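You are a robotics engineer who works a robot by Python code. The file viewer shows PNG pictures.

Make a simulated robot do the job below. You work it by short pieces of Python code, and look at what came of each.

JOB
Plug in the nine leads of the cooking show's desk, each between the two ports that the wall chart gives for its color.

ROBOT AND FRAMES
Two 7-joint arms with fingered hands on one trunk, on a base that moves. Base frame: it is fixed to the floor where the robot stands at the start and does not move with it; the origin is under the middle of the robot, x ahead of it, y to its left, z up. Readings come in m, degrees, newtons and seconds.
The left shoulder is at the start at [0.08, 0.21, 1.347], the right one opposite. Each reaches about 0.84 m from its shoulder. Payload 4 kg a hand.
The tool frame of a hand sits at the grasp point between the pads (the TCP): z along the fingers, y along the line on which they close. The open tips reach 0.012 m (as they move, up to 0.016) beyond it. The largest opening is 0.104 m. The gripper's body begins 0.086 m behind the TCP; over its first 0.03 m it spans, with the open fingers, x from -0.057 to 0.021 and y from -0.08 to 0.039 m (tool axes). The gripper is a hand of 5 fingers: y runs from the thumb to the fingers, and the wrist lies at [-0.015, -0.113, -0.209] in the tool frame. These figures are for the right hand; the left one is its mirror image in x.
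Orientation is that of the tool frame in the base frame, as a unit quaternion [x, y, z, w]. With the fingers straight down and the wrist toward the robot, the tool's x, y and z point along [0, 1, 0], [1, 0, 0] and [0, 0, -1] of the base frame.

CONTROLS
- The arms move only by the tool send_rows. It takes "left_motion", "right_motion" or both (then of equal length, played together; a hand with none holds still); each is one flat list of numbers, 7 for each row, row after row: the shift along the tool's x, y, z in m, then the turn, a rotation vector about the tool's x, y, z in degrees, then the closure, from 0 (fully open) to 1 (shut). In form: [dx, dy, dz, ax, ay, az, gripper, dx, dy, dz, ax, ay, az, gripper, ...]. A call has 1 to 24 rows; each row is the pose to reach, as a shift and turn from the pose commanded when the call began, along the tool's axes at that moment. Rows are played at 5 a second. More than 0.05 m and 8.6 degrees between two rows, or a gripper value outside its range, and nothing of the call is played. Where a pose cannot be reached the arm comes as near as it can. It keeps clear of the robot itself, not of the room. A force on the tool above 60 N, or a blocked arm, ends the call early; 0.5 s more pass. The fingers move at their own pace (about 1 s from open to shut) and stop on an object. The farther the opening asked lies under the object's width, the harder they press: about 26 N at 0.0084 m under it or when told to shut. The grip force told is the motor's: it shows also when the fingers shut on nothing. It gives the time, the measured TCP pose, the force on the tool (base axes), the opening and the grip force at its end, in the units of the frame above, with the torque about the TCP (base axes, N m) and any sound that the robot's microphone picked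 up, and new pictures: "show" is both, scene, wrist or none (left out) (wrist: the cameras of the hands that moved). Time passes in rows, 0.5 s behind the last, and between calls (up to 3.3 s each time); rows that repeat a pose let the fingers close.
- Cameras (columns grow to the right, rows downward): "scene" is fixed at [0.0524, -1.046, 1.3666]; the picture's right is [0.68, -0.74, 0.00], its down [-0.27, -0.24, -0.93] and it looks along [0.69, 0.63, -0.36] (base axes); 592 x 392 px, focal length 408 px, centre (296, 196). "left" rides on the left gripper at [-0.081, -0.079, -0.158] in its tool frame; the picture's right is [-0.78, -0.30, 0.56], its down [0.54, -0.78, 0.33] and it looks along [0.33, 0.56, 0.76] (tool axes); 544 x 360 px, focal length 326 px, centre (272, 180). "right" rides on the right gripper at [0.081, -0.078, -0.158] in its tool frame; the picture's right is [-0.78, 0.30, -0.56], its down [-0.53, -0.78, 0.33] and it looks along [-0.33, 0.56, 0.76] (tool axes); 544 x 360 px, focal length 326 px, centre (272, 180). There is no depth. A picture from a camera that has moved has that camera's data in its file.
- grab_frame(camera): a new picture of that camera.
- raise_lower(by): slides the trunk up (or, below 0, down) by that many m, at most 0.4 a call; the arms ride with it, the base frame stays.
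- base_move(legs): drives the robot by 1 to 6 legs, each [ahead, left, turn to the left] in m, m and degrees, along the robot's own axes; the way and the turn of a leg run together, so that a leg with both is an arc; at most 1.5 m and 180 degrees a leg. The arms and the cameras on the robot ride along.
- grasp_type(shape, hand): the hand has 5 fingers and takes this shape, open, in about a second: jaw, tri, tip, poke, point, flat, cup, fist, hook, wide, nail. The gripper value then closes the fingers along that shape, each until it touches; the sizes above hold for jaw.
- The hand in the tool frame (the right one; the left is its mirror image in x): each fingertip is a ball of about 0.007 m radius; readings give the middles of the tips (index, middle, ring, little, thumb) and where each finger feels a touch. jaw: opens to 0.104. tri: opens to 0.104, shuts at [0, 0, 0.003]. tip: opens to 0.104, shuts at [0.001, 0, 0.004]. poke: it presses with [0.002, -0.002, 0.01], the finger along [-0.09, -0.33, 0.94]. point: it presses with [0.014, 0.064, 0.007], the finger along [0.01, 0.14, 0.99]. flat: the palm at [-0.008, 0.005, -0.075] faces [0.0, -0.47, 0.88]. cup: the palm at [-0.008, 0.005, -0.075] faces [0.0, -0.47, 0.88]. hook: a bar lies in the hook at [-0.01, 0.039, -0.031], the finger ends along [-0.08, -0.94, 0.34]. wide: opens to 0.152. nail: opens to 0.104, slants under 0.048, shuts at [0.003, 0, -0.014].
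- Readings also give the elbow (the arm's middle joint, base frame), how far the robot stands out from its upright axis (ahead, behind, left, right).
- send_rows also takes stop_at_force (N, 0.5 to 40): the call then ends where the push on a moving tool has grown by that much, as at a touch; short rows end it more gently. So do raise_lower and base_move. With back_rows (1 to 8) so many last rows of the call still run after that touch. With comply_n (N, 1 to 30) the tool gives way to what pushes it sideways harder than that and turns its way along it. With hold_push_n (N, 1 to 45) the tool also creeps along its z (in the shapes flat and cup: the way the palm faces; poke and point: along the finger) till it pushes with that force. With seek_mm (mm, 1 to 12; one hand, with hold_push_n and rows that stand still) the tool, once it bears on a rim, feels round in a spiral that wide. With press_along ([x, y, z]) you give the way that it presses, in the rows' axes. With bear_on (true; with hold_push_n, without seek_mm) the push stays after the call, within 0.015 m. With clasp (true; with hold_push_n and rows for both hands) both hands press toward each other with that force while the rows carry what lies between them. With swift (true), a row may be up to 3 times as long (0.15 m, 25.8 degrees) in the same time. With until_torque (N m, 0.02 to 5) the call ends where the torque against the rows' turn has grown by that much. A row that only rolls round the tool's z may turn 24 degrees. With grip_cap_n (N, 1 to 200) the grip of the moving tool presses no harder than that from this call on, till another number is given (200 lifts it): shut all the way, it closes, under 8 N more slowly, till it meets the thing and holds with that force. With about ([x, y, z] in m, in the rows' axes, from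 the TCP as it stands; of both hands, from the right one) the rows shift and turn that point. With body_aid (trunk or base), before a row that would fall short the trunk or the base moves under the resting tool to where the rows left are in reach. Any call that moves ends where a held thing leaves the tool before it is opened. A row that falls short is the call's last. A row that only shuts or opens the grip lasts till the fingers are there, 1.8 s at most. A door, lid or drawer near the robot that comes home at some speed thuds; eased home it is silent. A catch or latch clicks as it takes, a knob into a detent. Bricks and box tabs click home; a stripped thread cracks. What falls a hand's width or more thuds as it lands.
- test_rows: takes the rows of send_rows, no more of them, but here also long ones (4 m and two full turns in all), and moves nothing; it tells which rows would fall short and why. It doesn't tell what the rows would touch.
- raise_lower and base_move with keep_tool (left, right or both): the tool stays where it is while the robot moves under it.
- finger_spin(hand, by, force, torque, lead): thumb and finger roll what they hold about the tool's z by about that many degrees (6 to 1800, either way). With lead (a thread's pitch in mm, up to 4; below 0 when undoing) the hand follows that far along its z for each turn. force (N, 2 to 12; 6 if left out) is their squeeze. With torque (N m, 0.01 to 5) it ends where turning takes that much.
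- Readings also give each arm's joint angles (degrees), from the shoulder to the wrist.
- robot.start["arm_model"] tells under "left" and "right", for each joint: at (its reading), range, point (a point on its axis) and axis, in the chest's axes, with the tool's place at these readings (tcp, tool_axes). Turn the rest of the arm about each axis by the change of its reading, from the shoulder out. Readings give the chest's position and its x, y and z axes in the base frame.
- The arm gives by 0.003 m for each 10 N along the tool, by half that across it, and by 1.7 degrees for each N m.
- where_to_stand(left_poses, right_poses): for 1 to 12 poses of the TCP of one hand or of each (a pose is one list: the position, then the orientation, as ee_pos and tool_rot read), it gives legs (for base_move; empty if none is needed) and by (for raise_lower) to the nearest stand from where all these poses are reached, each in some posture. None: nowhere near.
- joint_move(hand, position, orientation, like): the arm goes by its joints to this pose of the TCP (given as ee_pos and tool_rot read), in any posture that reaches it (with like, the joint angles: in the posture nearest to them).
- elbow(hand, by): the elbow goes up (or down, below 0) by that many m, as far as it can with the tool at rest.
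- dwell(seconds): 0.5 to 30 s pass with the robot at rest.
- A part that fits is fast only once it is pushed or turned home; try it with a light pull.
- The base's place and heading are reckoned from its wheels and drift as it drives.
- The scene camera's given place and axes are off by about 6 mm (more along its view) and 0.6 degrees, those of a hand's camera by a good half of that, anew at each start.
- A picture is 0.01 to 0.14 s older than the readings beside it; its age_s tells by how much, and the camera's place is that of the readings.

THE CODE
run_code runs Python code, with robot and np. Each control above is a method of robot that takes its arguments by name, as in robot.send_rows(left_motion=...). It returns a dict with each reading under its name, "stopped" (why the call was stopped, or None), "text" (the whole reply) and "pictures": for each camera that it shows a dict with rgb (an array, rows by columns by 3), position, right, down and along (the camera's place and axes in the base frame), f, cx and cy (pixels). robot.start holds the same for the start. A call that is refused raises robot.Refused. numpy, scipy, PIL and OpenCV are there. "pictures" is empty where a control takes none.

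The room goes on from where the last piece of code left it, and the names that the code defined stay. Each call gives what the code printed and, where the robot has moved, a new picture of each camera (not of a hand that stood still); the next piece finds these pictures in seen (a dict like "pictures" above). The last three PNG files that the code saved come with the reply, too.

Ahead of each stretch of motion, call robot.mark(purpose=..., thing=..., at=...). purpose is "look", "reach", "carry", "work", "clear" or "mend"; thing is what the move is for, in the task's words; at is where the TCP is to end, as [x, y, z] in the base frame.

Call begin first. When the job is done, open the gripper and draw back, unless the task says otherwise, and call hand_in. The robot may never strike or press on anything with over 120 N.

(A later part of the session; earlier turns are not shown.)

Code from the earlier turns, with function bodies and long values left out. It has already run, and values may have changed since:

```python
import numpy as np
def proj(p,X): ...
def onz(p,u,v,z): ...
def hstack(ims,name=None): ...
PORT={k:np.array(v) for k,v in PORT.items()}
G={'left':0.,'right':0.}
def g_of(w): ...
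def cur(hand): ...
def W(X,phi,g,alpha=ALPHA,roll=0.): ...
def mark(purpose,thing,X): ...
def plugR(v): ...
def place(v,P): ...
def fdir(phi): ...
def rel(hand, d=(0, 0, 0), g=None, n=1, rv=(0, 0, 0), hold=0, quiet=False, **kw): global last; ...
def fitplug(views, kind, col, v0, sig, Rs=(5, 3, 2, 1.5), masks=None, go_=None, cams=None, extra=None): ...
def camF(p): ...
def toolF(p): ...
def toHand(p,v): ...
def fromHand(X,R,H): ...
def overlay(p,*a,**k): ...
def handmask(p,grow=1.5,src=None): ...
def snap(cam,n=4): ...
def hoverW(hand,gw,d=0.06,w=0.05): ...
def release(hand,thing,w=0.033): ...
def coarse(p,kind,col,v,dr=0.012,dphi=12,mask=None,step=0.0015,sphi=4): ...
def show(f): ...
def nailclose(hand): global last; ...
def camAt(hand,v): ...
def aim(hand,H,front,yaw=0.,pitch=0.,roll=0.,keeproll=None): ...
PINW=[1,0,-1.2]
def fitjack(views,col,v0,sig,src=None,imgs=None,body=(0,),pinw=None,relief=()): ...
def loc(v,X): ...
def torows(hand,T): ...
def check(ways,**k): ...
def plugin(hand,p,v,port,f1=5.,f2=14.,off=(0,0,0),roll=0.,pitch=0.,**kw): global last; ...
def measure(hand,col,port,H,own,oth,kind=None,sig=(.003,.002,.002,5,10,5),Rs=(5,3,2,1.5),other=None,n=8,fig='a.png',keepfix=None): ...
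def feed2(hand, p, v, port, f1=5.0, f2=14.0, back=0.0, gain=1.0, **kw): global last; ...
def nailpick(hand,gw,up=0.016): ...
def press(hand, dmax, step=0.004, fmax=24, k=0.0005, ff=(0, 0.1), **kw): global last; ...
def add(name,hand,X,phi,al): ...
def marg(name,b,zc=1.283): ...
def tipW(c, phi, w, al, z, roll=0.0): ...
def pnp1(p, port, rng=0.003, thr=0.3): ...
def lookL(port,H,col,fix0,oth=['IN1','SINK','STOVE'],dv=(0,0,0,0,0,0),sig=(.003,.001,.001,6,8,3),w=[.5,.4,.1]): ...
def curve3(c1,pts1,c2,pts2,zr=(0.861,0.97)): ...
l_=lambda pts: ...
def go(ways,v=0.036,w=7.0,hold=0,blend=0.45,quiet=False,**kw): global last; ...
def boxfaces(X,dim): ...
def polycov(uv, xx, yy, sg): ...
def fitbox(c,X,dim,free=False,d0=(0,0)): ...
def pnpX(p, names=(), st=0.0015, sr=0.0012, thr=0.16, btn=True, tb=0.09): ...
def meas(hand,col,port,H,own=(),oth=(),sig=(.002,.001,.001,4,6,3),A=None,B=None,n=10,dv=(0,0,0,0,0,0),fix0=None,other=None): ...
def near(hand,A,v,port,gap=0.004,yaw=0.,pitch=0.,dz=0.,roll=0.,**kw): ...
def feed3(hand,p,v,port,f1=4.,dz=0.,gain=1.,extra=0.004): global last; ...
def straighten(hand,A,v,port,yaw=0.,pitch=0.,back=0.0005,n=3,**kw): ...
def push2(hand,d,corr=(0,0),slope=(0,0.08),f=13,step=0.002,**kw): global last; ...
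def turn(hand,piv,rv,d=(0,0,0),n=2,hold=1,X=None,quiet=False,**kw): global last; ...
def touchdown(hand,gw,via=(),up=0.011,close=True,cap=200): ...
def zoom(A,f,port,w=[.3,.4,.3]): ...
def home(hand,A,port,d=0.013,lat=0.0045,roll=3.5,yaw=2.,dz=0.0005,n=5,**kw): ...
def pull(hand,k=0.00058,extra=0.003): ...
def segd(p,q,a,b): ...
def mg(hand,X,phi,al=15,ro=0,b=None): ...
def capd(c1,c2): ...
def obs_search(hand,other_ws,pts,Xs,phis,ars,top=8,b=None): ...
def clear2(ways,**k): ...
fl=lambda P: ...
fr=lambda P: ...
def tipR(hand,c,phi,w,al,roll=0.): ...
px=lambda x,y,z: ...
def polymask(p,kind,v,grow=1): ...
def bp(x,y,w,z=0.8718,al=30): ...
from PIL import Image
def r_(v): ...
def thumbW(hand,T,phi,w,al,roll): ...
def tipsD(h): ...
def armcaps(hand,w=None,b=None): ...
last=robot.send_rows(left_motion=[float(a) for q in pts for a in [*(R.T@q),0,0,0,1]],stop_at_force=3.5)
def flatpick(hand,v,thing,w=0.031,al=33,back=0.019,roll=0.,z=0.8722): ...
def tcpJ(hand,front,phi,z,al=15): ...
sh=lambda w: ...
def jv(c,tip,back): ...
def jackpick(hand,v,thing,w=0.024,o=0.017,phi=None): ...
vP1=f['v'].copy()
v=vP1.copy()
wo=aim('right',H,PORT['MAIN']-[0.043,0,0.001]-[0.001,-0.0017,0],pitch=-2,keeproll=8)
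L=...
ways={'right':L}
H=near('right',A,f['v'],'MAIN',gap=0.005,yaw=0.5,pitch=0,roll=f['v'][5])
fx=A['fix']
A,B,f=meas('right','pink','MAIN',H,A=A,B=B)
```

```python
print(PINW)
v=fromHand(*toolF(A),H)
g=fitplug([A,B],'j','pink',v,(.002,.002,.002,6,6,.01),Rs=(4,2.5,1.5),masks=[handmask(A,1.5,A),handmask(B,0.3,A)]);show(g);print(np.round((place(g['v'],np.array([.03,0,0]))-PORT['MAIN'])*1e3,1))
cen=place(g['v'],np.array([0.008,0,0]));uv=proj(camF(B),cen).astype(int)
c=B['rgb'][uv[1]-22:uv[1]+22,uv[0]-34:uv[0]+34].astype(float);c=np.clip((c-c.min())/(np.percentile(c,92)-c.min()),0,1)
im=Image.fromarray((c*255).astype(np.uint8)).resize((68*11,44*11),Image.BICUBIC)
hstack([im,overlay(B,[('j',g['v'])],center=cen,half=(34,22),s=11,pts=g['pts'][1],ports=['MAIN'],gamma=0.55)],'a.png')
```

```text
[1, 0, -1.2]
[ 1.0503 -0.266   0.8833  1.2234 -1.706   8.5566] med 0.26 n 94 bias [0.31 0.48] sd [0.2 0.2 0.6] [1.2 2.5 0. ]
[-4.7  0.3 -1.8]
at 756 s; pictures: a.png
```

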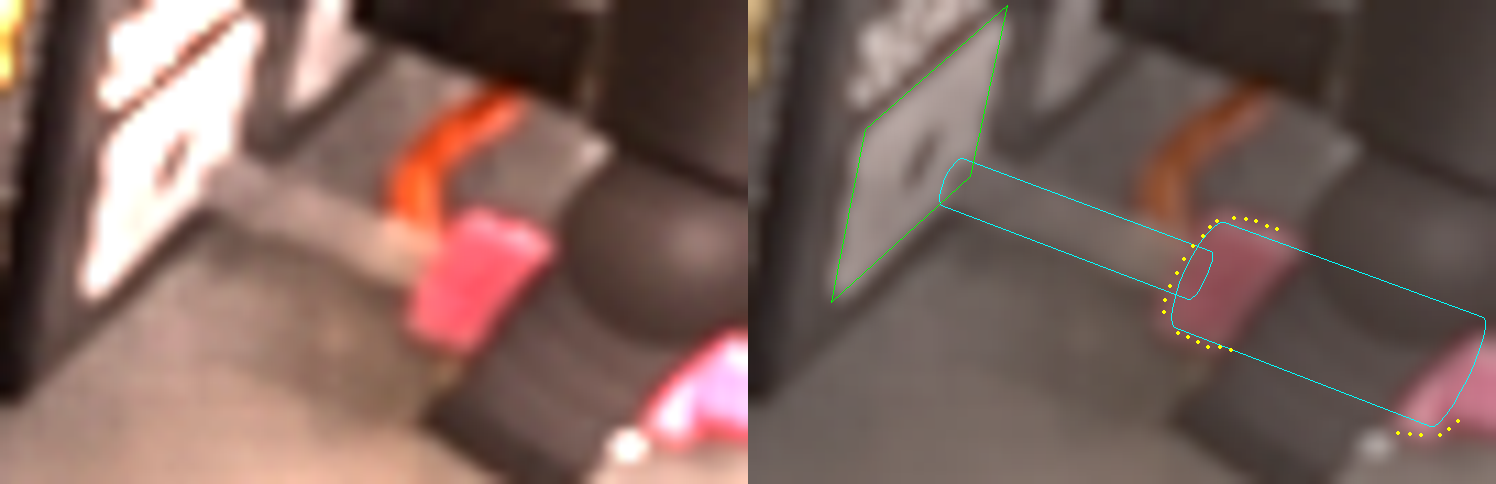

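```python
v=g['v'].copy();v[4]+=2.0;print(np.round((place(v,np.array([.03,0,0]))-PORT['MAIN'])*1e3,1))
H=feed3('right',A,v,'MAIN',f1=4.,gain=0.8);tipsD('right')
def measb(hand,col,port,H,fx,oth):
    o='left' if hand=='right' else 'right';A=snap(hand,10);B=snap(o,10);A['fix']=fx;pnpX(B,oth,thr=0.28,btn=False)
    v=fromHand(*toolF(A),H)
    g=fitplug([A,B],'j',col,v,(.003,.002,.002,5,5,.01),Rs=(4,2.5,1.5),masks=[handmask(A,1.5,A),handmask(B,0.3,A)]);show(g);print('pred',np.round(v,4),'tip-port',np.round((place(g['v'],np.array([.03,0,0]))-PORT[port])*1e3,1))
    cen=place(g['v'],np.array([0.005,0,0]));uv=proj(camF(B),cen).astype(int)
    c=B['rgb'][uv[1]-22:uv[1]+22,uv[0]-30:uv[0]+30].astype(float);c=np.clip((c-c.min())/(np.percentile(c,92)-c.min()),0,1)
    im=Image.fromarray((c*255).astype(np.uint8)).resize((60*9,44*9),Image.BICUBIC)
    hstack([overlay(A,[('j',g['v'])],center=cen,half=(66,48),s=4,pts=g['pts'][0],ports=[port],gamma=0.6),im,overlay(B,[('j',g['v'])],center=cen,half=(30,22),s=9,pts=g['pts'][1],ports=[port],gamma=0.55)],'a.png')
    return A,B,g
A,B,f=measb('right','pink','MAIN',H,A['fix'],['SOUND','MIC1'])
```

```text
[-4.7  0.3 -0.8]
right [ 1.047  -0.2648  0.8701 -2.245  14.3421  8.2788] F [-1.9  0.2 -0.3] M [ 0.02 -0.01  0.  ] open 0.0062 grip 25.8 q [  8.  50. -58.  55.  10. -97. 132.]
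  t 758.8 stopped in row 10 (right hand): the force on the tool changed by as much as was asked; the commanded pose now lies on the row's line, as far along as the tool got {'right_touch': [[0.003, 0.0054, -0.013], None, None, None, [0.0017, -0.0083, -0.0138]]}
  tip 0 [ 1.0469 -0.2755  0.8827] touch [ 1.0464 -0.2721  0.8825] [-0.5  3.4 -0.2]
  tip 4 [ 1.0456 -0.2541  0.8878] touch [ 1.0455 -0.2586  0.8849] [-0.1 -4.4 -2.8]
pnpX left ['SOUND'] fix [ 0.3 -0.   0.2] [-0. -0.  0.] res [0.01]
[ 1.0644 -0.2661  0.8837 -1.0576 -2.6999  8.5128] med 0.31 n 99 bias [0.39 0.72] sd [0.2 0.2 0.5] [1.1 2.2 0. ]
pred [ 1.0649 -0.2659  0.8833  1.2505  0.3254  8.5128] tip-port [ 9.4 -1.1 -1.9]
at 759 s; pictures: scene, right, a.png
```

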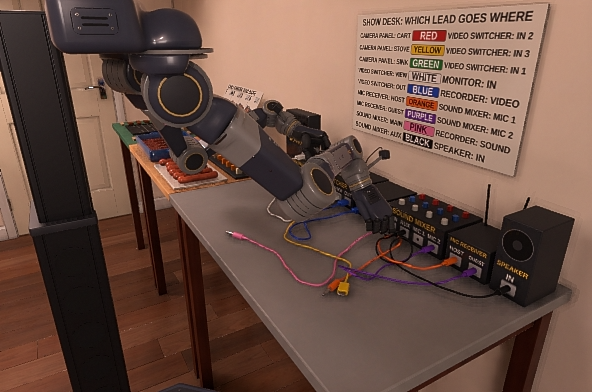

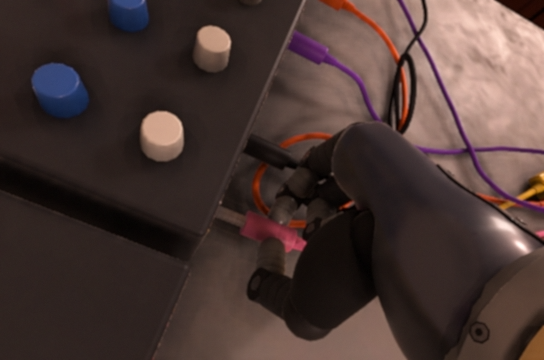

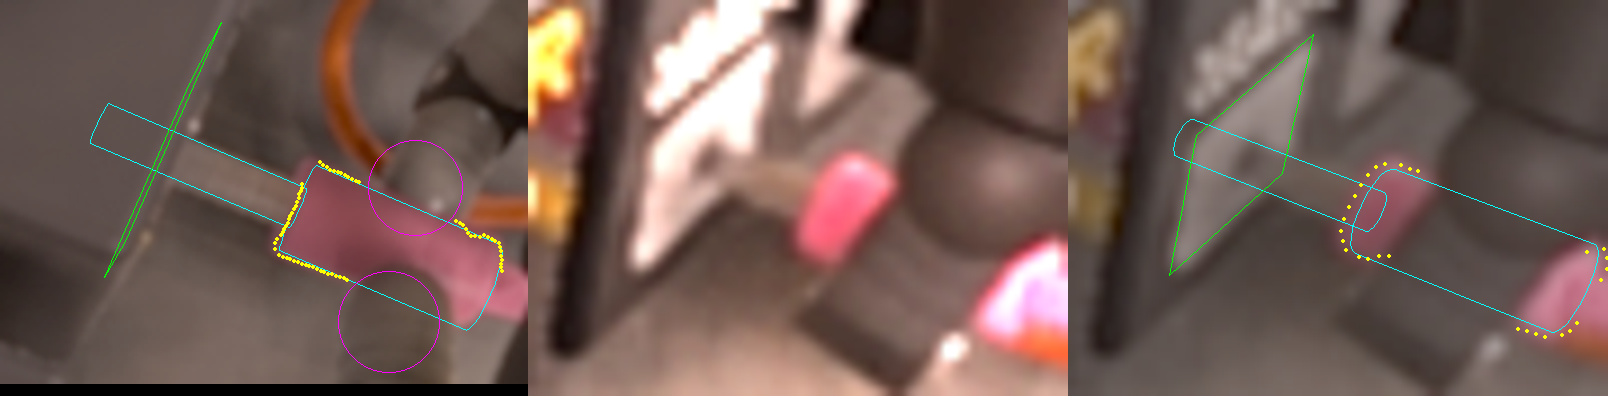

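```python
h=press('right',0.032,step=0.004,fmax=21);print(h);tipsD('right');print(last['right_touch'])
A,B,f=measb('right','pink','MAIN',H,A['fix'],['SOUND'])
```

```text
s 4 corr [0.1 0.2] went [ 2.1  0.4 -0.3] F [-7.1  0.3  0.2] M [-0.03 -0.09 -0.06] 0.0061 None None
  s 8 corr [0.1 0.5] went [ 6.7 -0.7  0. ] F [-5.9  0.6  0. ] M [-0.01 -0.13 -0.01] 0.0061 None None
  s 12 corr [0.3 0.4] went [8.1 0.2 0.1] F [-9.4  0.9  0.6] M [-0.05 -0.12 -0.08] 0.0062 None None
  s 16 corr [0.4 0.7] went [12.   1.2  0.6] F [-11.    1.6  -0.7] M [-0.01 -0.19 -0.07] 0.0061 None None
  s 20 corr [0.8 0.1] went [17.2  0.8  0.4] F [-10.3   1.2   1.4] M [-0.1  -0.16 -0.09] 0.0061 None None
  s 24 corr [0.6 1.1] went [20.4  1.4  2.4] F [-12.4  -0.7  -2.3] M [-0.   -0.17 -0.05] 0.0061 snap None
snap
  tip 0 [ 1.0674 -0.2741  0.8851] touch [ 1.066  -0.2705  0.8844] [-1.4  3.6 -0.7]
  tip 4 [ 1.0666 -0.2538  0.8892] touch [ 1.0665 -0.2569  0.8873] [-0.1 -3.2 -1.9]
[[0.002, 0.0053, -0.0127], None, None, None, [0.0021, -0.0085, -0.0136]]
pnpX left ['SOUND'] fix [ 0.3 -0.2  0.4] [-0.01 -0.    0.  ] res [0.01]
[ 1.0833 -0.2642  0.885   0.3152 -1.0694  8.3845] med 0.24 n 31 bias [-0.11  0.24] sd [0.4 0.6 0.9] [3.9 3.8 0. ]
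pred [ 1.0849 -0.2637  0.8851  0.9458  0.1043  8.3845] tip-port [28.3  1.6  0.2]
at 762 s; pictures: scene, right, a.png
```

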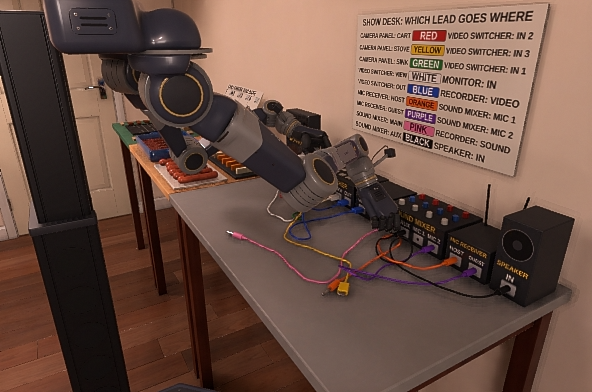

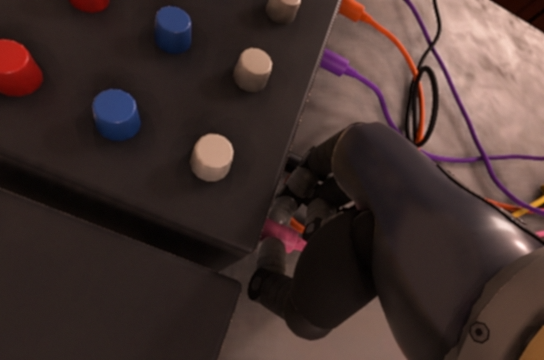

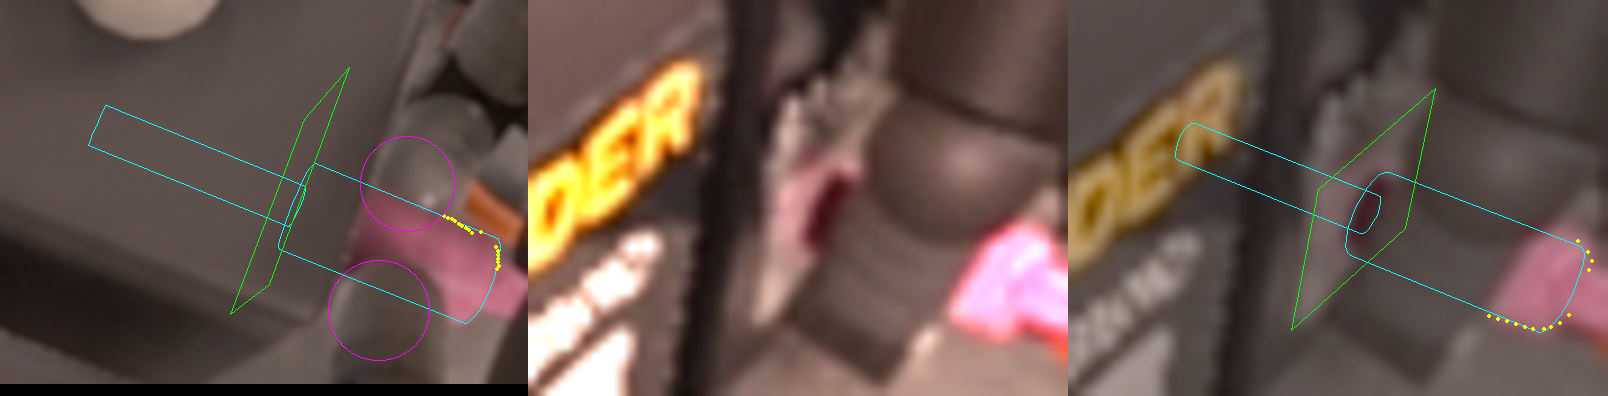

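```python
ok=pull('right');print(ok)
if ok: release('right','pink plug',0.021)
S=snap('scene',10);cS=camF(S);M0=np.zeros(S['rgb'].shape[:2],bool)
Image.fromarray(S['rgb']).crop((270,225,430,315)).resize((1440,810),Image.LANCZOS).save('a.png')
p=onz(cS,342.3,293.5,0.8668);print(p)
f=fitplug([S],'h','yellow',coarse(S,'h','yellow',np.array([*p,-135,0,0]),dr=0.008,mask=M0),(.004,.004,.0003,8,1,2),masks=[M0]);show(f);vY2=f['v']
overlay(S,[('h',vY2)],half=(30,24),s=14,tips=False).save('b.png')
wS=W((1.045,0.243,0.891),3,1,33,0)
obs_search('right',[wS],[PORT['STOVE']+[-0.02,0,0],PORT['STOVE']],[(n,l,z) for n in (0.92,0.96,1.0,1.03) for l in (-0.15,-0.09,-0.03) for z in (0.99,1.02)],(90,100,118,135),[(38,-20),(45,0),(30,-20),(45,-30)],top=12)
```

```text
pull from -12.4 to [ 6.  -0.2 -0.2] moved mm -3.5 None
True
[ 0.797  -0.4341  0.8668]
[   0.8014   -0.4286    0.8668 -138.0622    0.0378   -0.2438] med 0.33 n 26 bias [-0.52] sd [1.4 1.4 0.3] [3.9 1.  2. ]
(0.435, (1.03, -0.03, 0.99), 100, 30, -20, 64, 0.004, 0.095, [37.0, 176.0], [0.4, 0.71, -0.58])
(0.443, (1.03, -0.03, 0.99), 90, 45, -30, 65, 0.006, 0.097, [41.0, 254.0], [0.44, 0.75, -0.49])
(0.448, (1.0, -0.03, 0.99), 100, 30, -20, 57, 0.0, 0.082, [62.0, 164.0], [0.45, 0.69, -0.56])
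(0.449, (1.0, -0.03, 0.99), 90, 38, -20, 56, 0.0, 0.083, [48.0, 205.0], [0.46, 0.69, -0.56])
(0.45, (1.03, -0.03, 0.99), 100, 38, -20, 66, 0.007, 0.098, [67.0, 199.0], [0.37, 0.75, -0.55])
(0.453, (1.03, -0.03, 0.99), 90, 45, 0, 57, 0.011, 0.1, [73.0, 208.0], [0.26, 0.74, -0.62])
(0.453, (1.03, -0.03, 1.02), 90, 38, -20, 59, 0.003, 0.09, [34.0, 242.0], [0.39, 0.69, -0.62])
(0.453, (1.03, -0.03, 1.02), 100, 30, -20, 61, 0.003, 0.089, [43.0, 197.0], [0.38, 0.68, -0.62])
(0.457, (1.0, -0.03, 0.99), 90, 45, -30, 59, 0.003, 0.084, [65.0, 239.0], [0.49, 0.73, -0.47])
(0.459, (1.03, -0.03, 0.99), 100, 45, -30, 70, 0.009, 0.099, [84.0, 234.0], [0.4, 0.79, -0.47])
(0.459, (1.03, -0.03, 0.99), 118, 30, -20, 59, 0.01, 0.097, [114.0, 153.0], [0.34, 0.76, -0.55])
(0.459, (1.03, -0.03, 1.02), 90, 45, -30, 61, 0.004, 0.091, [48.0, 276.0], [0.43, 0.73, -0.54])
at 766 s; pictures: scene, right, a.png, b.png
```

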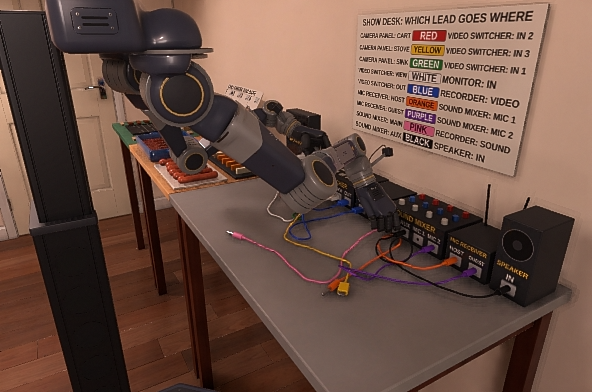

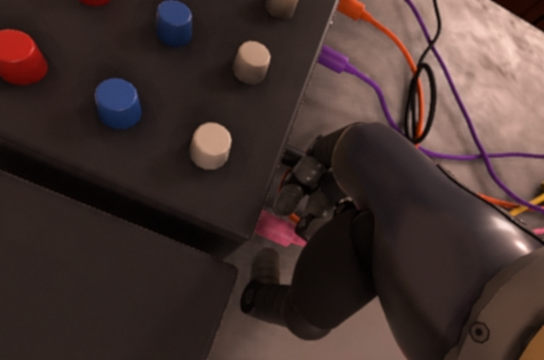

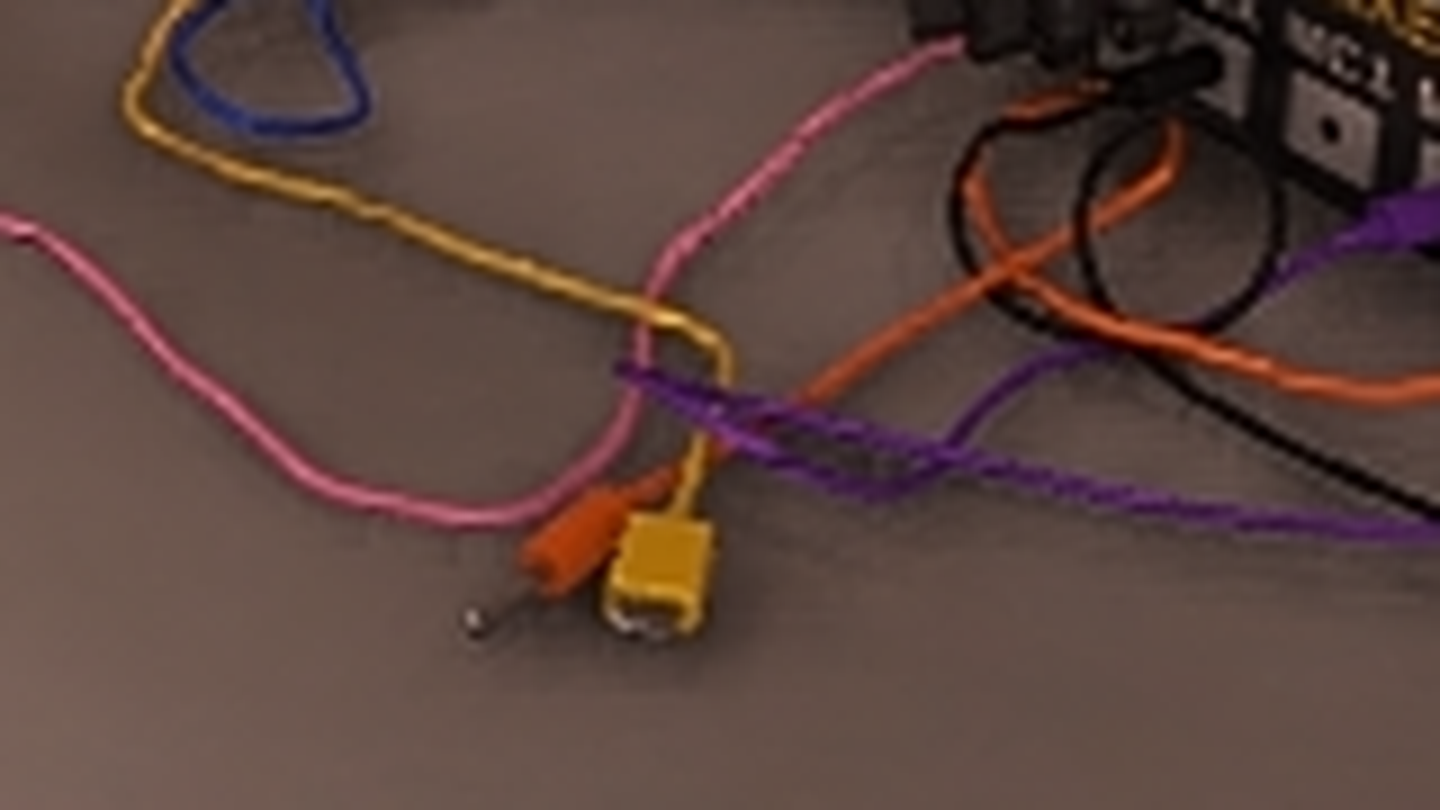

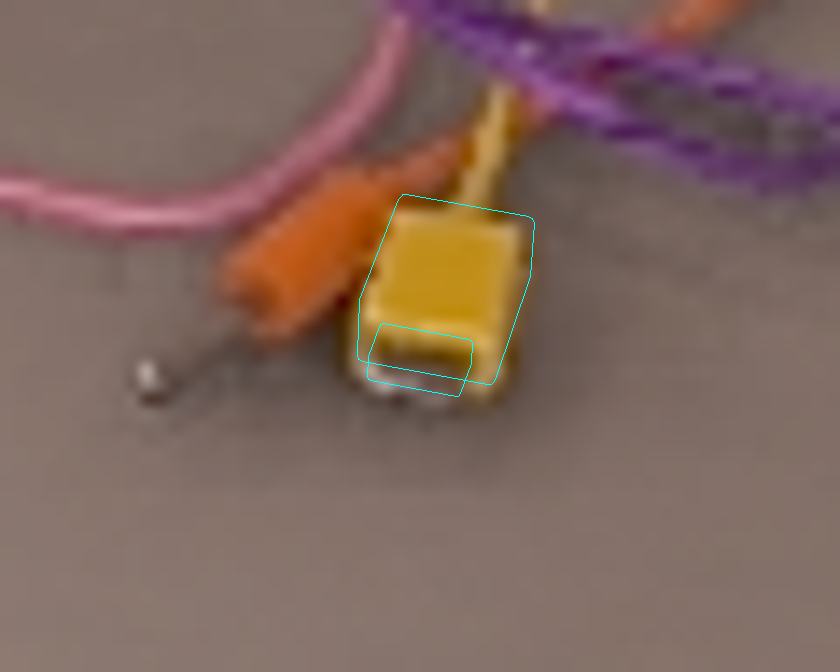

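```python
vY2=np.array([0.798,-0.432,0.8668,-138,0,0])
print(jv(cS,(270+470/9,225+622/9),(270+625/9,225+497/9)))
gw=tipW(vY2[:3]-0.0175*fdir(vY2[3]),vY2[3],0.03,33,0.8728);hw=hoverW('left',gw,0.075,0.03);print(hw)
gl=g_of(0.03);gr=G['right']
wr=W((0.95,-0.63,1.08),128,gr,34,-10);c=camAt('right',wr);print(proj(c,vY2[:3]),proj(c,np.array([0.85,-0.38,0.9])))
cl=cur('left')
ways={'right':[W((1.045,-0.268,0.96),0,gr,14,6),W((1.0,-0.38,1.05),40,gr,22,0),W((0.96,-0.58,1.08),105,gr,32,-8),wr],
'left':[cl+[0,0,0.002,0,0,0,0],W((0.99,-0.03,1.01),-120,gl,35,10),W((0.86,-0.22,1.01),-132,gl,33,3),hw]}
clear2(ways);check(ways)
```

```text
[   0.7863   -0.4053    0.8675 -158.6501    0.        0.    ]
[   0.7974   -0.3921    0.9411 -138.       33.        0.        0.7115]
[ 55.5314 279.1123] [ 81.7127 214.7225]
arm-arm clearance cm [10, 10, 10, 12, 13, 14, 15, 16, 17, 17, 17, 17, 17, 18, 19, 19, 19, 18, 16, 15, 16, 17, 17]
23 rows: ['right hand would fall short: row 21, 22, 23 (row 21: joint 4 at its end (1 is at the shoulder); short by 0.004 m and 2.0 degrees; no clear posture reaches the last pose from here; it does with the base 0.071 m ahead and -0.071 to the left; it does with the tool turned by [-12.0, -23.0, -15.0] degrees about the base axes; with body_aid the robot looks for a place from which the rows are in reach)']
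at 766 s; pictures: scene
```

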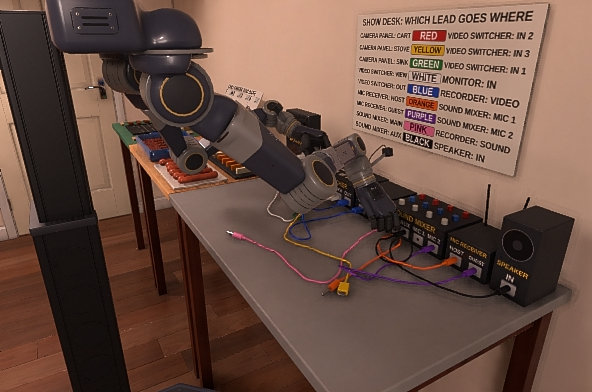

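```python
out=[]
for X in [(n,l,z) for n in (0.85,0.9,0.95) for l in (-0.52,-0.56,-0.6) for z in (1.05,1.1)]:
  for ph in (105,120,135):
    for al,ro in [(34,-10),(20,-10),(20,0)]:
        w=W(X,ph,gr,al,ro);m=mg('right',X,ph,al,ro)
        if m<14: continue
        uv=proj(camAt('right',w),vY2[:3]);cd=min(capd(armcaps('right',w),armcaps('left',k)) for k in (gw,hw))
        if 15<uv[0]<225 and uv[1]<340 and cd>0.07: out.append((round(float(cd),3),X,ph,al,ro,m,np.round(uv).tolist(),np.round(armcaps('right',w)[0][1],2).tolist()))
for r in sorted(out,reverse=True)[:10]: print(r)
```

```text
(0.182, (0.85, -0.6, 1.1), 120, 20, 0, 14, [103.0, 223.0], [0.54, -0.6, 1.19])
(0.178, (0.85, -0.6, 1.1), 105, 20, 0, 16, [76.0, 255.0], [0.53, -0.58, 1.15])
(0.17, (0.85, -0.6, 1.1), 105, 20, -10, 15, [52.0, 287.0], [0.53, -0.56, 1.11])
(0.163, (0.9, -0.6, 1.1), 120, 20, -10, 14, [35.0, 278.0], [0.59, -0.58, 1.16])
(0.162, (0.9, -0.6, 1.1), 105, 20, 0, 16, [37.0, 291.0], [0.59, -0.58, 1.15])
(0.162, (0.85, -0.6, 1.05), 120, 20, 0, 14, [95.0, 206.0], [0.55, -0.58, 1.15])
(0.162, (0.85, -0.6, 1.05), 105, 20, 0, 14, [65.0, 240.0], [0.55, -0.56, 1.1])
(0.161, (0.9, -0.56, 1.1), 120, 20, 0, 17, [78.0, 273.0], [0.58, -0.59, 1.18])
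(0.161, (0.9, -0.56, 1.1), 120, 20, -10, 17, [53.0, 307.0], [0.58, -0.58, 1.14])
(0.161, (0.9, -0.56, 1.1), 105, 20, 0, 18, [65.0, 313.0], [0.57, -0.57, 1.14])
at 766 s; pictures: none, as the robot has not moved
```

```python
wr=W((0.88,-0.56,1.08),112,gr,20,0)
ways['right']=[W((1.045,-0.268,0.96),0,gr,14,6),W((0.99,-0.38,1.05),40,gr,18,0),W((0.91,-0.53,1.08),95,gr,20,0),wr]
clear2(ways)
if check(ways):
    mark('reach','yellow plug (second end)',gw);go(ways)
A=snap('left',8);B=snap('right',8);S=snap('scene',6)
f=fitplug([A],'h','yellow',coarse(A,'h','yellow',vY2,dr=0.01),(.003,.003,.0005,5,2,4));show(f);vY2=f['v']
overlay(A,[('h',f['v'])],half=(120,90),s=5,pts=f['pts'][0],gamma=0.7).save('a.png')
Image.fromarray(B['rgb']).crop((0,100,280,340)).resize((1120,960),Image.LANCZOS).save('b.png')
```

```text
arm-arm clearance cm [10, 9, 10, 11, 12, 13, 13, 14, 14, 14, 14, 14, 14, 15, 16, 16, 16, 16, 15, 15, 15]
21 rows: ['every row is in reach']
right [  0.8728  -0.562    1.0783 111.5736  20.1144  -0.2804] F [-0.2 -0.2 -0.7] M [ 0.   -0.04  0.01] open 0.0215 grip 0.0 q [ 82.  63. -51.  75.  89. -97. -30.]
left [   0.7953   -0.3916    0.9415 -138.2307   33.0337    0.0779] F [-0.4  1.  -0.4] M [-0.01 -0.    0.03] open 0.03 grip 0.1 q [-22.  39. -46.  72.  44. -54.  25.]
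  t 771.0  
[   0.8001   -0.4295    0.8667 -136.8839   -0.4       0.511 ] med 0.11 n 96 bias [-0.4] sd [0.2 0.2 0.5] [0.8 1.5 3.5]
at 771 s; pictures: scene, right, left, a.png, b.png
```

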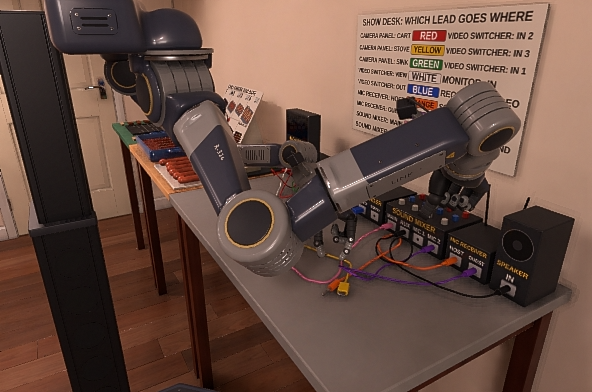

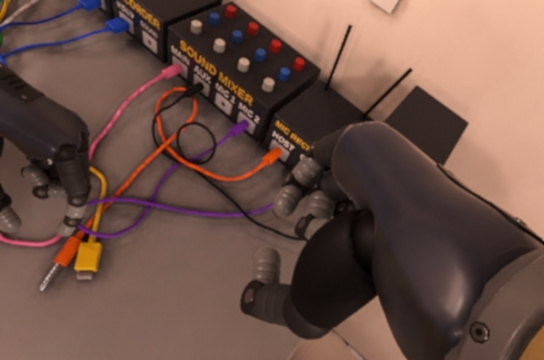

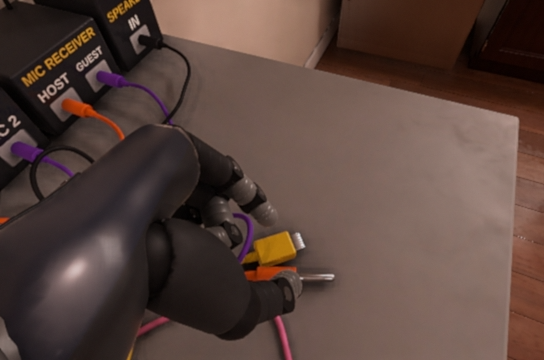

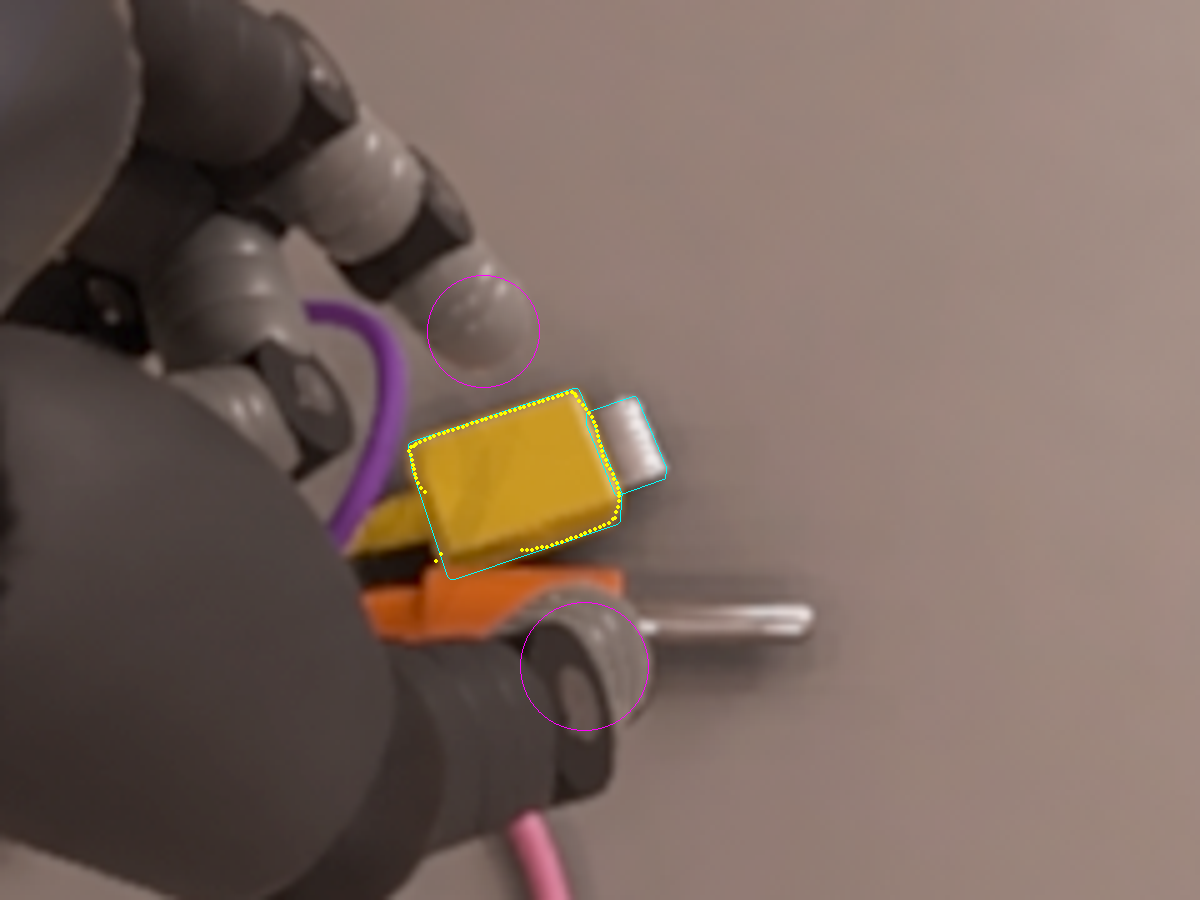

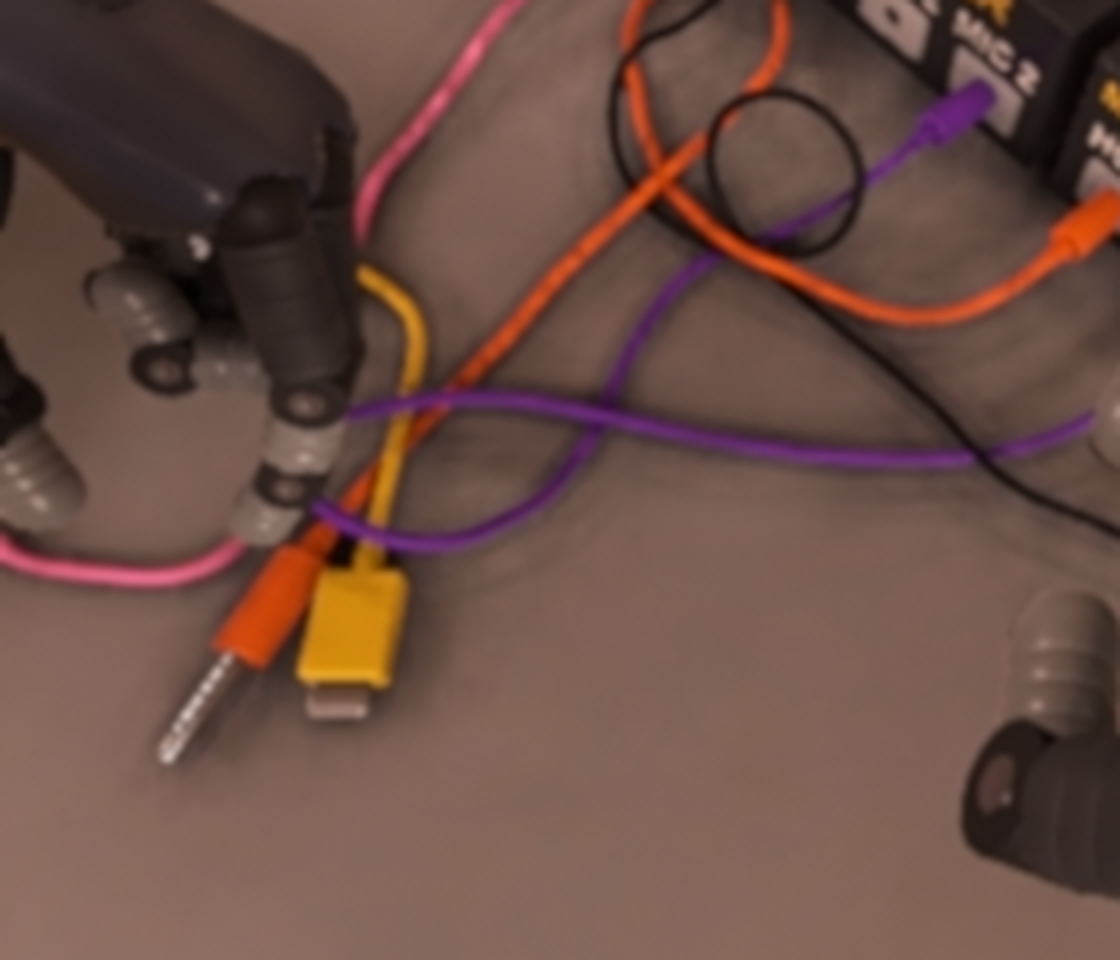

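```python
ph=vY2[3];ex=fdir(ph);ey=fdir(ph+90)
def P_(x,y,z,w=0.031): return tipR('left',[*(vY2[:3]+x*ex+y*ey)[:2],z],ph,w,33)
ways={'left':[P_(0.016,0.0045,0.905),P_(0.014,0.0045,0.882)]}
if check(ways):
    go(ways,v=0.025,quiet=True)
    go({'left':[P_(0.014,0.0045,0.8722)]},v=0.004,stop_at_force=2.5);tipsD('left')
    if not last['stopped']:
        go({'left':[P_(0.010,-0.004,0.8722),P_(-0.004,-0.004,0.8722),P_(-0.017,-0.001,0.8722)]},v=0.005,stop_at_force=4);tipsD('left')
A=snap('left',8);B=snap('right',8)
f=fitplug([A],'h','yellow',coarse(A,'h','yellow',vY2,dr=0.008),(.003,.003,.0005,5,2,4));show(f)
X,R=toolF(A);print([np.round(plugR(f['v']).T@(X+R@t-f['v'][:3]),4) for t in A['tips'][[0,4]]])
overlay(A,[('h',f['v'])],half=(120,90),s=5,pts=f['pts'][0],gamma=0.7).save('a.png')
Image.fromarray(B['rgb']).crop((0,160,180,340)).resize((900,900),Image.LANCZOS).save('b.png')
```

```text
5 rows: ['every row is in reach']
left [   0.795    -0.4403    0.8726 -136.8335   32.9608   -0.1936] F [ 0.6 -0.5 -0.1] M [-0.02  0.05  0.05] open 0.0288 grip 0.0 q [-33.  42. -45.  52.  47. -40.  22.]
  t 773.9  
  tip 0 [ 0.8086 -0.4569  0.8691] touch None None
  tip 4 [ 0.7763 -0.4244  0.8702] touch None None
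left [   0.8149   -0.4172    0.8771 -136.8174   32.7117    0.3468] F [ 0.6  0.6 -0.2] M [0.01 0.   0.01] open 0.0288 grip 0.1 q [-28.  41. -44.  55.  48. -42.  18.]
  t 776.4  
  tip 0 [ 0.8282 -0.4346  0.8751] touch None None
  tip 4 [ 0.7962 -0.4013  0.8744] touch None None
[   0.803    -0.4221    0.8666 -141.1271   -0.6395    0.7499] med 0.09 n 88 bias [-0.32] sd [0.2 0.2 0.5] [0.9 1.8 3.7]
[array([-0.0127,  0.0241,  0.0062]), array([-0.0087, -0.0219,  0.0061])]
at 776 s; pictures: scene, left, a.png, b.png
```

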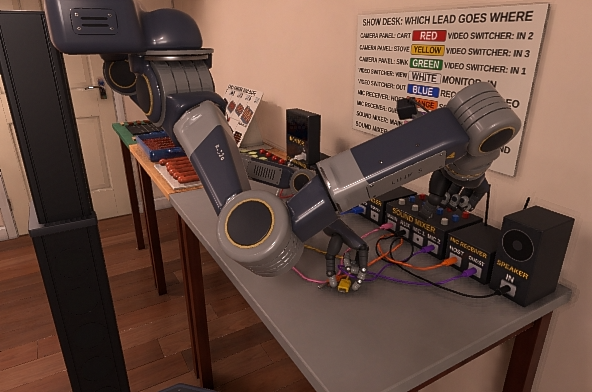

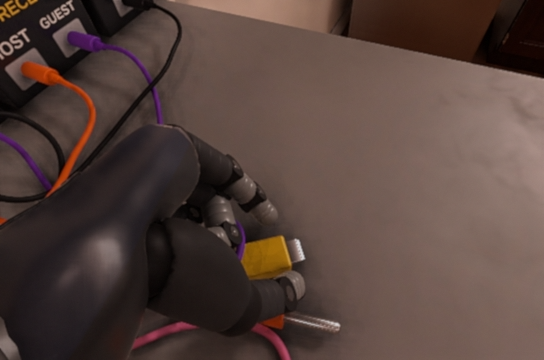

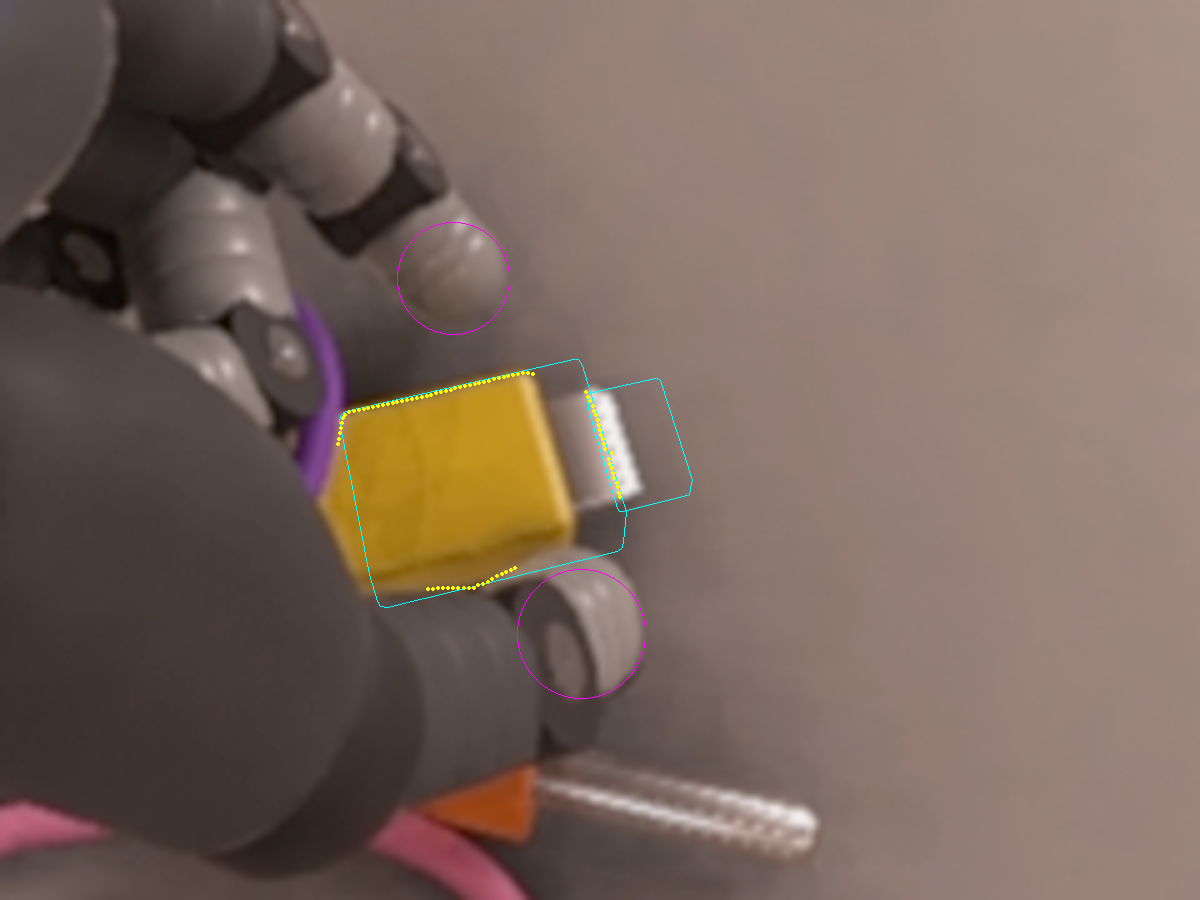

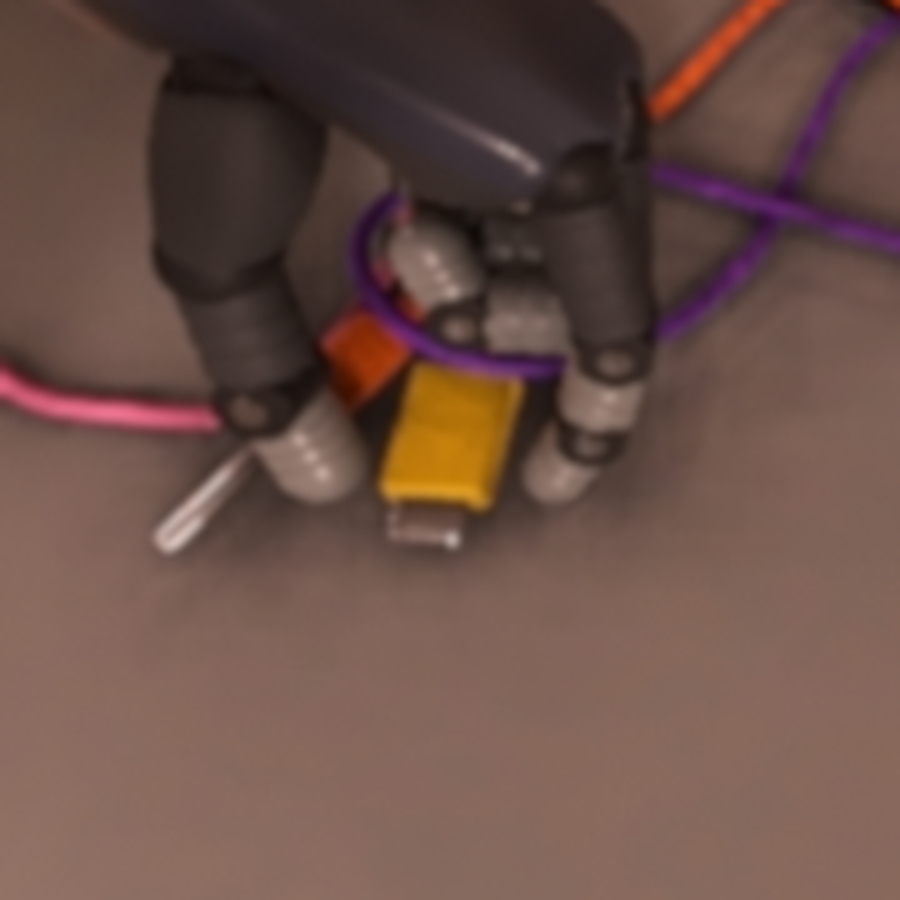

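```python
uv=proj(camF(A),f['v'][:3]);x0,y0=int(uv[0]-120),int(uv[1]-90);cA=camF(A);cB=camF(B)
v=f['v'].copy();v[:3]-=0.0075*fdir(v[3])
f2=fitplug([A],'h','yellow',v,(.001,.001,.0003,3,2,3),Rs=(2,1.5));show(f2);vY2=f2['v']
Q=plugR([0,0,0,vY2[3],0,0]).T;loc=lambda X:np.round(Q.T@(X-vY2[:3]),4)
t=onz(cA,x0+815/5,y0+830/5,0.868);fr=onz(cA,x0+530/5,y0+803/5,0.868);d=(t-fr)/np.linalg.norm(t-fr);print('O2 tip',loc(t),'front',loc(fr),'rear',loc(fr-0.029*d))
X,R=toolF(A);print([loc(X+R@t_) for t_ in A['tips']])
pA=np.array([[300,300],[330,360],[335,410],[318,470],[305,495]])/5+[x0,y0]
pB=np.array([[780,225],[720,295],[665,335],[560,370],[490,368],[430,345],[380,305],[358,255],[375,215],[400,195]])/5+[0,160]
curve3(cA,pA,cB,pB)
overlay(A,[('h',vY2)],half=(70,50),s=7,pts=f2['pts'][0],gamma=0.7).save('a.png')
```

```text
[   0.8079   -0.4181    0.8665 -141.0482   -0.9882    1.5657] med 0.09 n 62 bias [-0.24] sd [0.2 0.2 0.3] [1.1 1.8 2.9]
O2 tip [0.0484 0.0062 0.0015] front [ 0.0331 -0.0193  0.0015] rear [ 0.0182 -0.0442  0.0015]
[array([-0.0248, -0.0011,  0.0067]), array([-0.0031, -0.039 ,  0.044 ]), array([-0.004 , -0.0572,  0.0411]), array([-0.0047, -0.0704,  0.0419]), array([ 0.021 , -0.0069,  0.0061])]
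(np.float64(237.0), np.float64(221.0)) [[0.84, -0.418, 0.883], [0.822, -0.4, 0.929]]
(np.float64(243.0), np.float64(233.0)) [[0.832, -0.412, 0.886], [0.822, -0.401, 0.914]]
(np.float64(244.0), np.float64(243.0)) [[0.825, -0.403, 0.896]]
(np.float64(240.6), np.float64(255.0)) [[0.827, -0.4, 0.886], [0.826, -0.399, 0.89]]
(np.float64(238.0), np.float64(260.0)) [[0.831, -0.401, 0.873], [0.825, -0.395, 0.892]]
at 776 s; pictures: a.png
```

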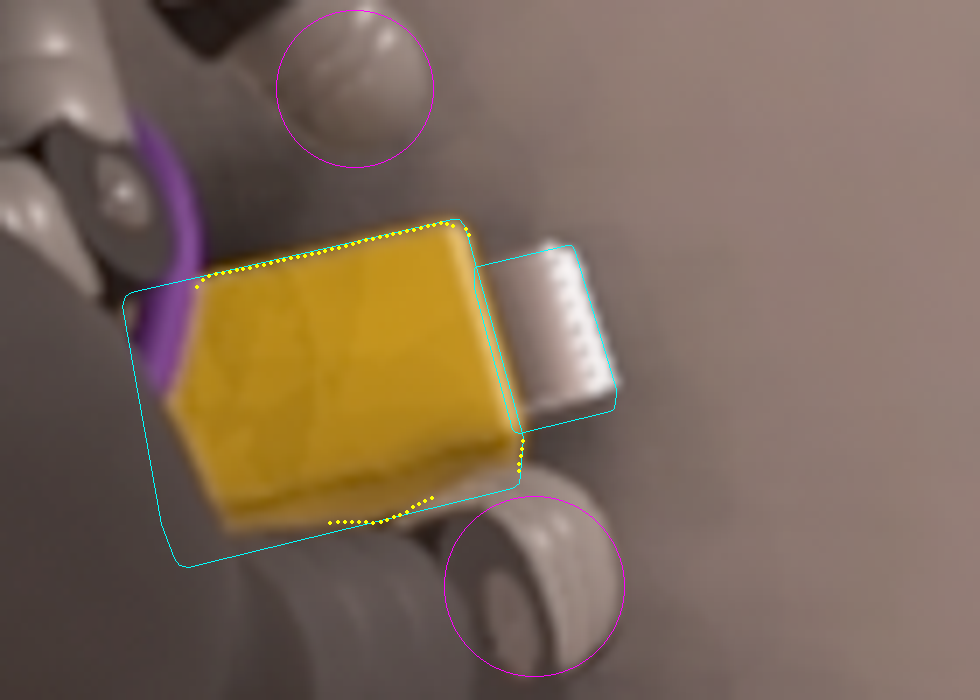

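```python
ph=vY2[3];ex=fdir(ph);ey=fdir(ph+90)
go({'left':[P_(-0.008,0.0005,0.8785,0.029),P_(-0.0165,0.0008,0.8775,0.029)]},v=0.006,quiet=True)
rel('left',(0,0,-0.012),n=6,stop_at_force=2.0);tipsD('left')
A=snap('left',8);B=snap('right',8)
f=fitplug([A],'h','yellow',vY2,(.002,.002,.0005,4,2,4),Rs=(3,2,1.5));show(f)
X,R=toolF(A);print([np.round(plugR(f['v']).T@(X+R@t-f['v'][:3]),4) for t in A['tips'][[0,4]]])
overlay(A,[('h',f['v'])],half=(120,90),s=5,pts=f['pts'][0],gamma=0.7).save('a.png')
Image.fromarray(B['rgb']).crop((0,160,180,340)).resize((900,900),Image.LANCZOS).save('b.png')
```

```text
left [   0.822    -0.4051    0.8771 -140.9172   33.1506   -0.3663] F [-0.1 -0.2  0.7] M [0.01 0.02 0.  ] open 0.0294 grip 0.0 q [-26.  43. -46.  53.  57. -45.   9.]
  t 778.9 stopped in row 3 (left hand): the force on the tool changed by as much as was asked; the commanded pose now lies on the row's line, as far along as the tool got 
  tip 0 [ 0.834  -0.4234  0.8748] touch None None
  tip 4 [ 0.8059 -0.3884  0.8753] touch None None
[   0.8082   -0.4183    0.8663 -137.4576   -1.6161    3.1947] med 0.17 n 129 bias [-0.06] sd [0.1 0.2 0.5] [0.8 1.7 2.9]
[array([-0.014 ,  0.0209,  0.0077]), array([-0.017 , -0.0238,  0.0105])]
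at 779 s; pictures: scene, left, a.png, b.png
```

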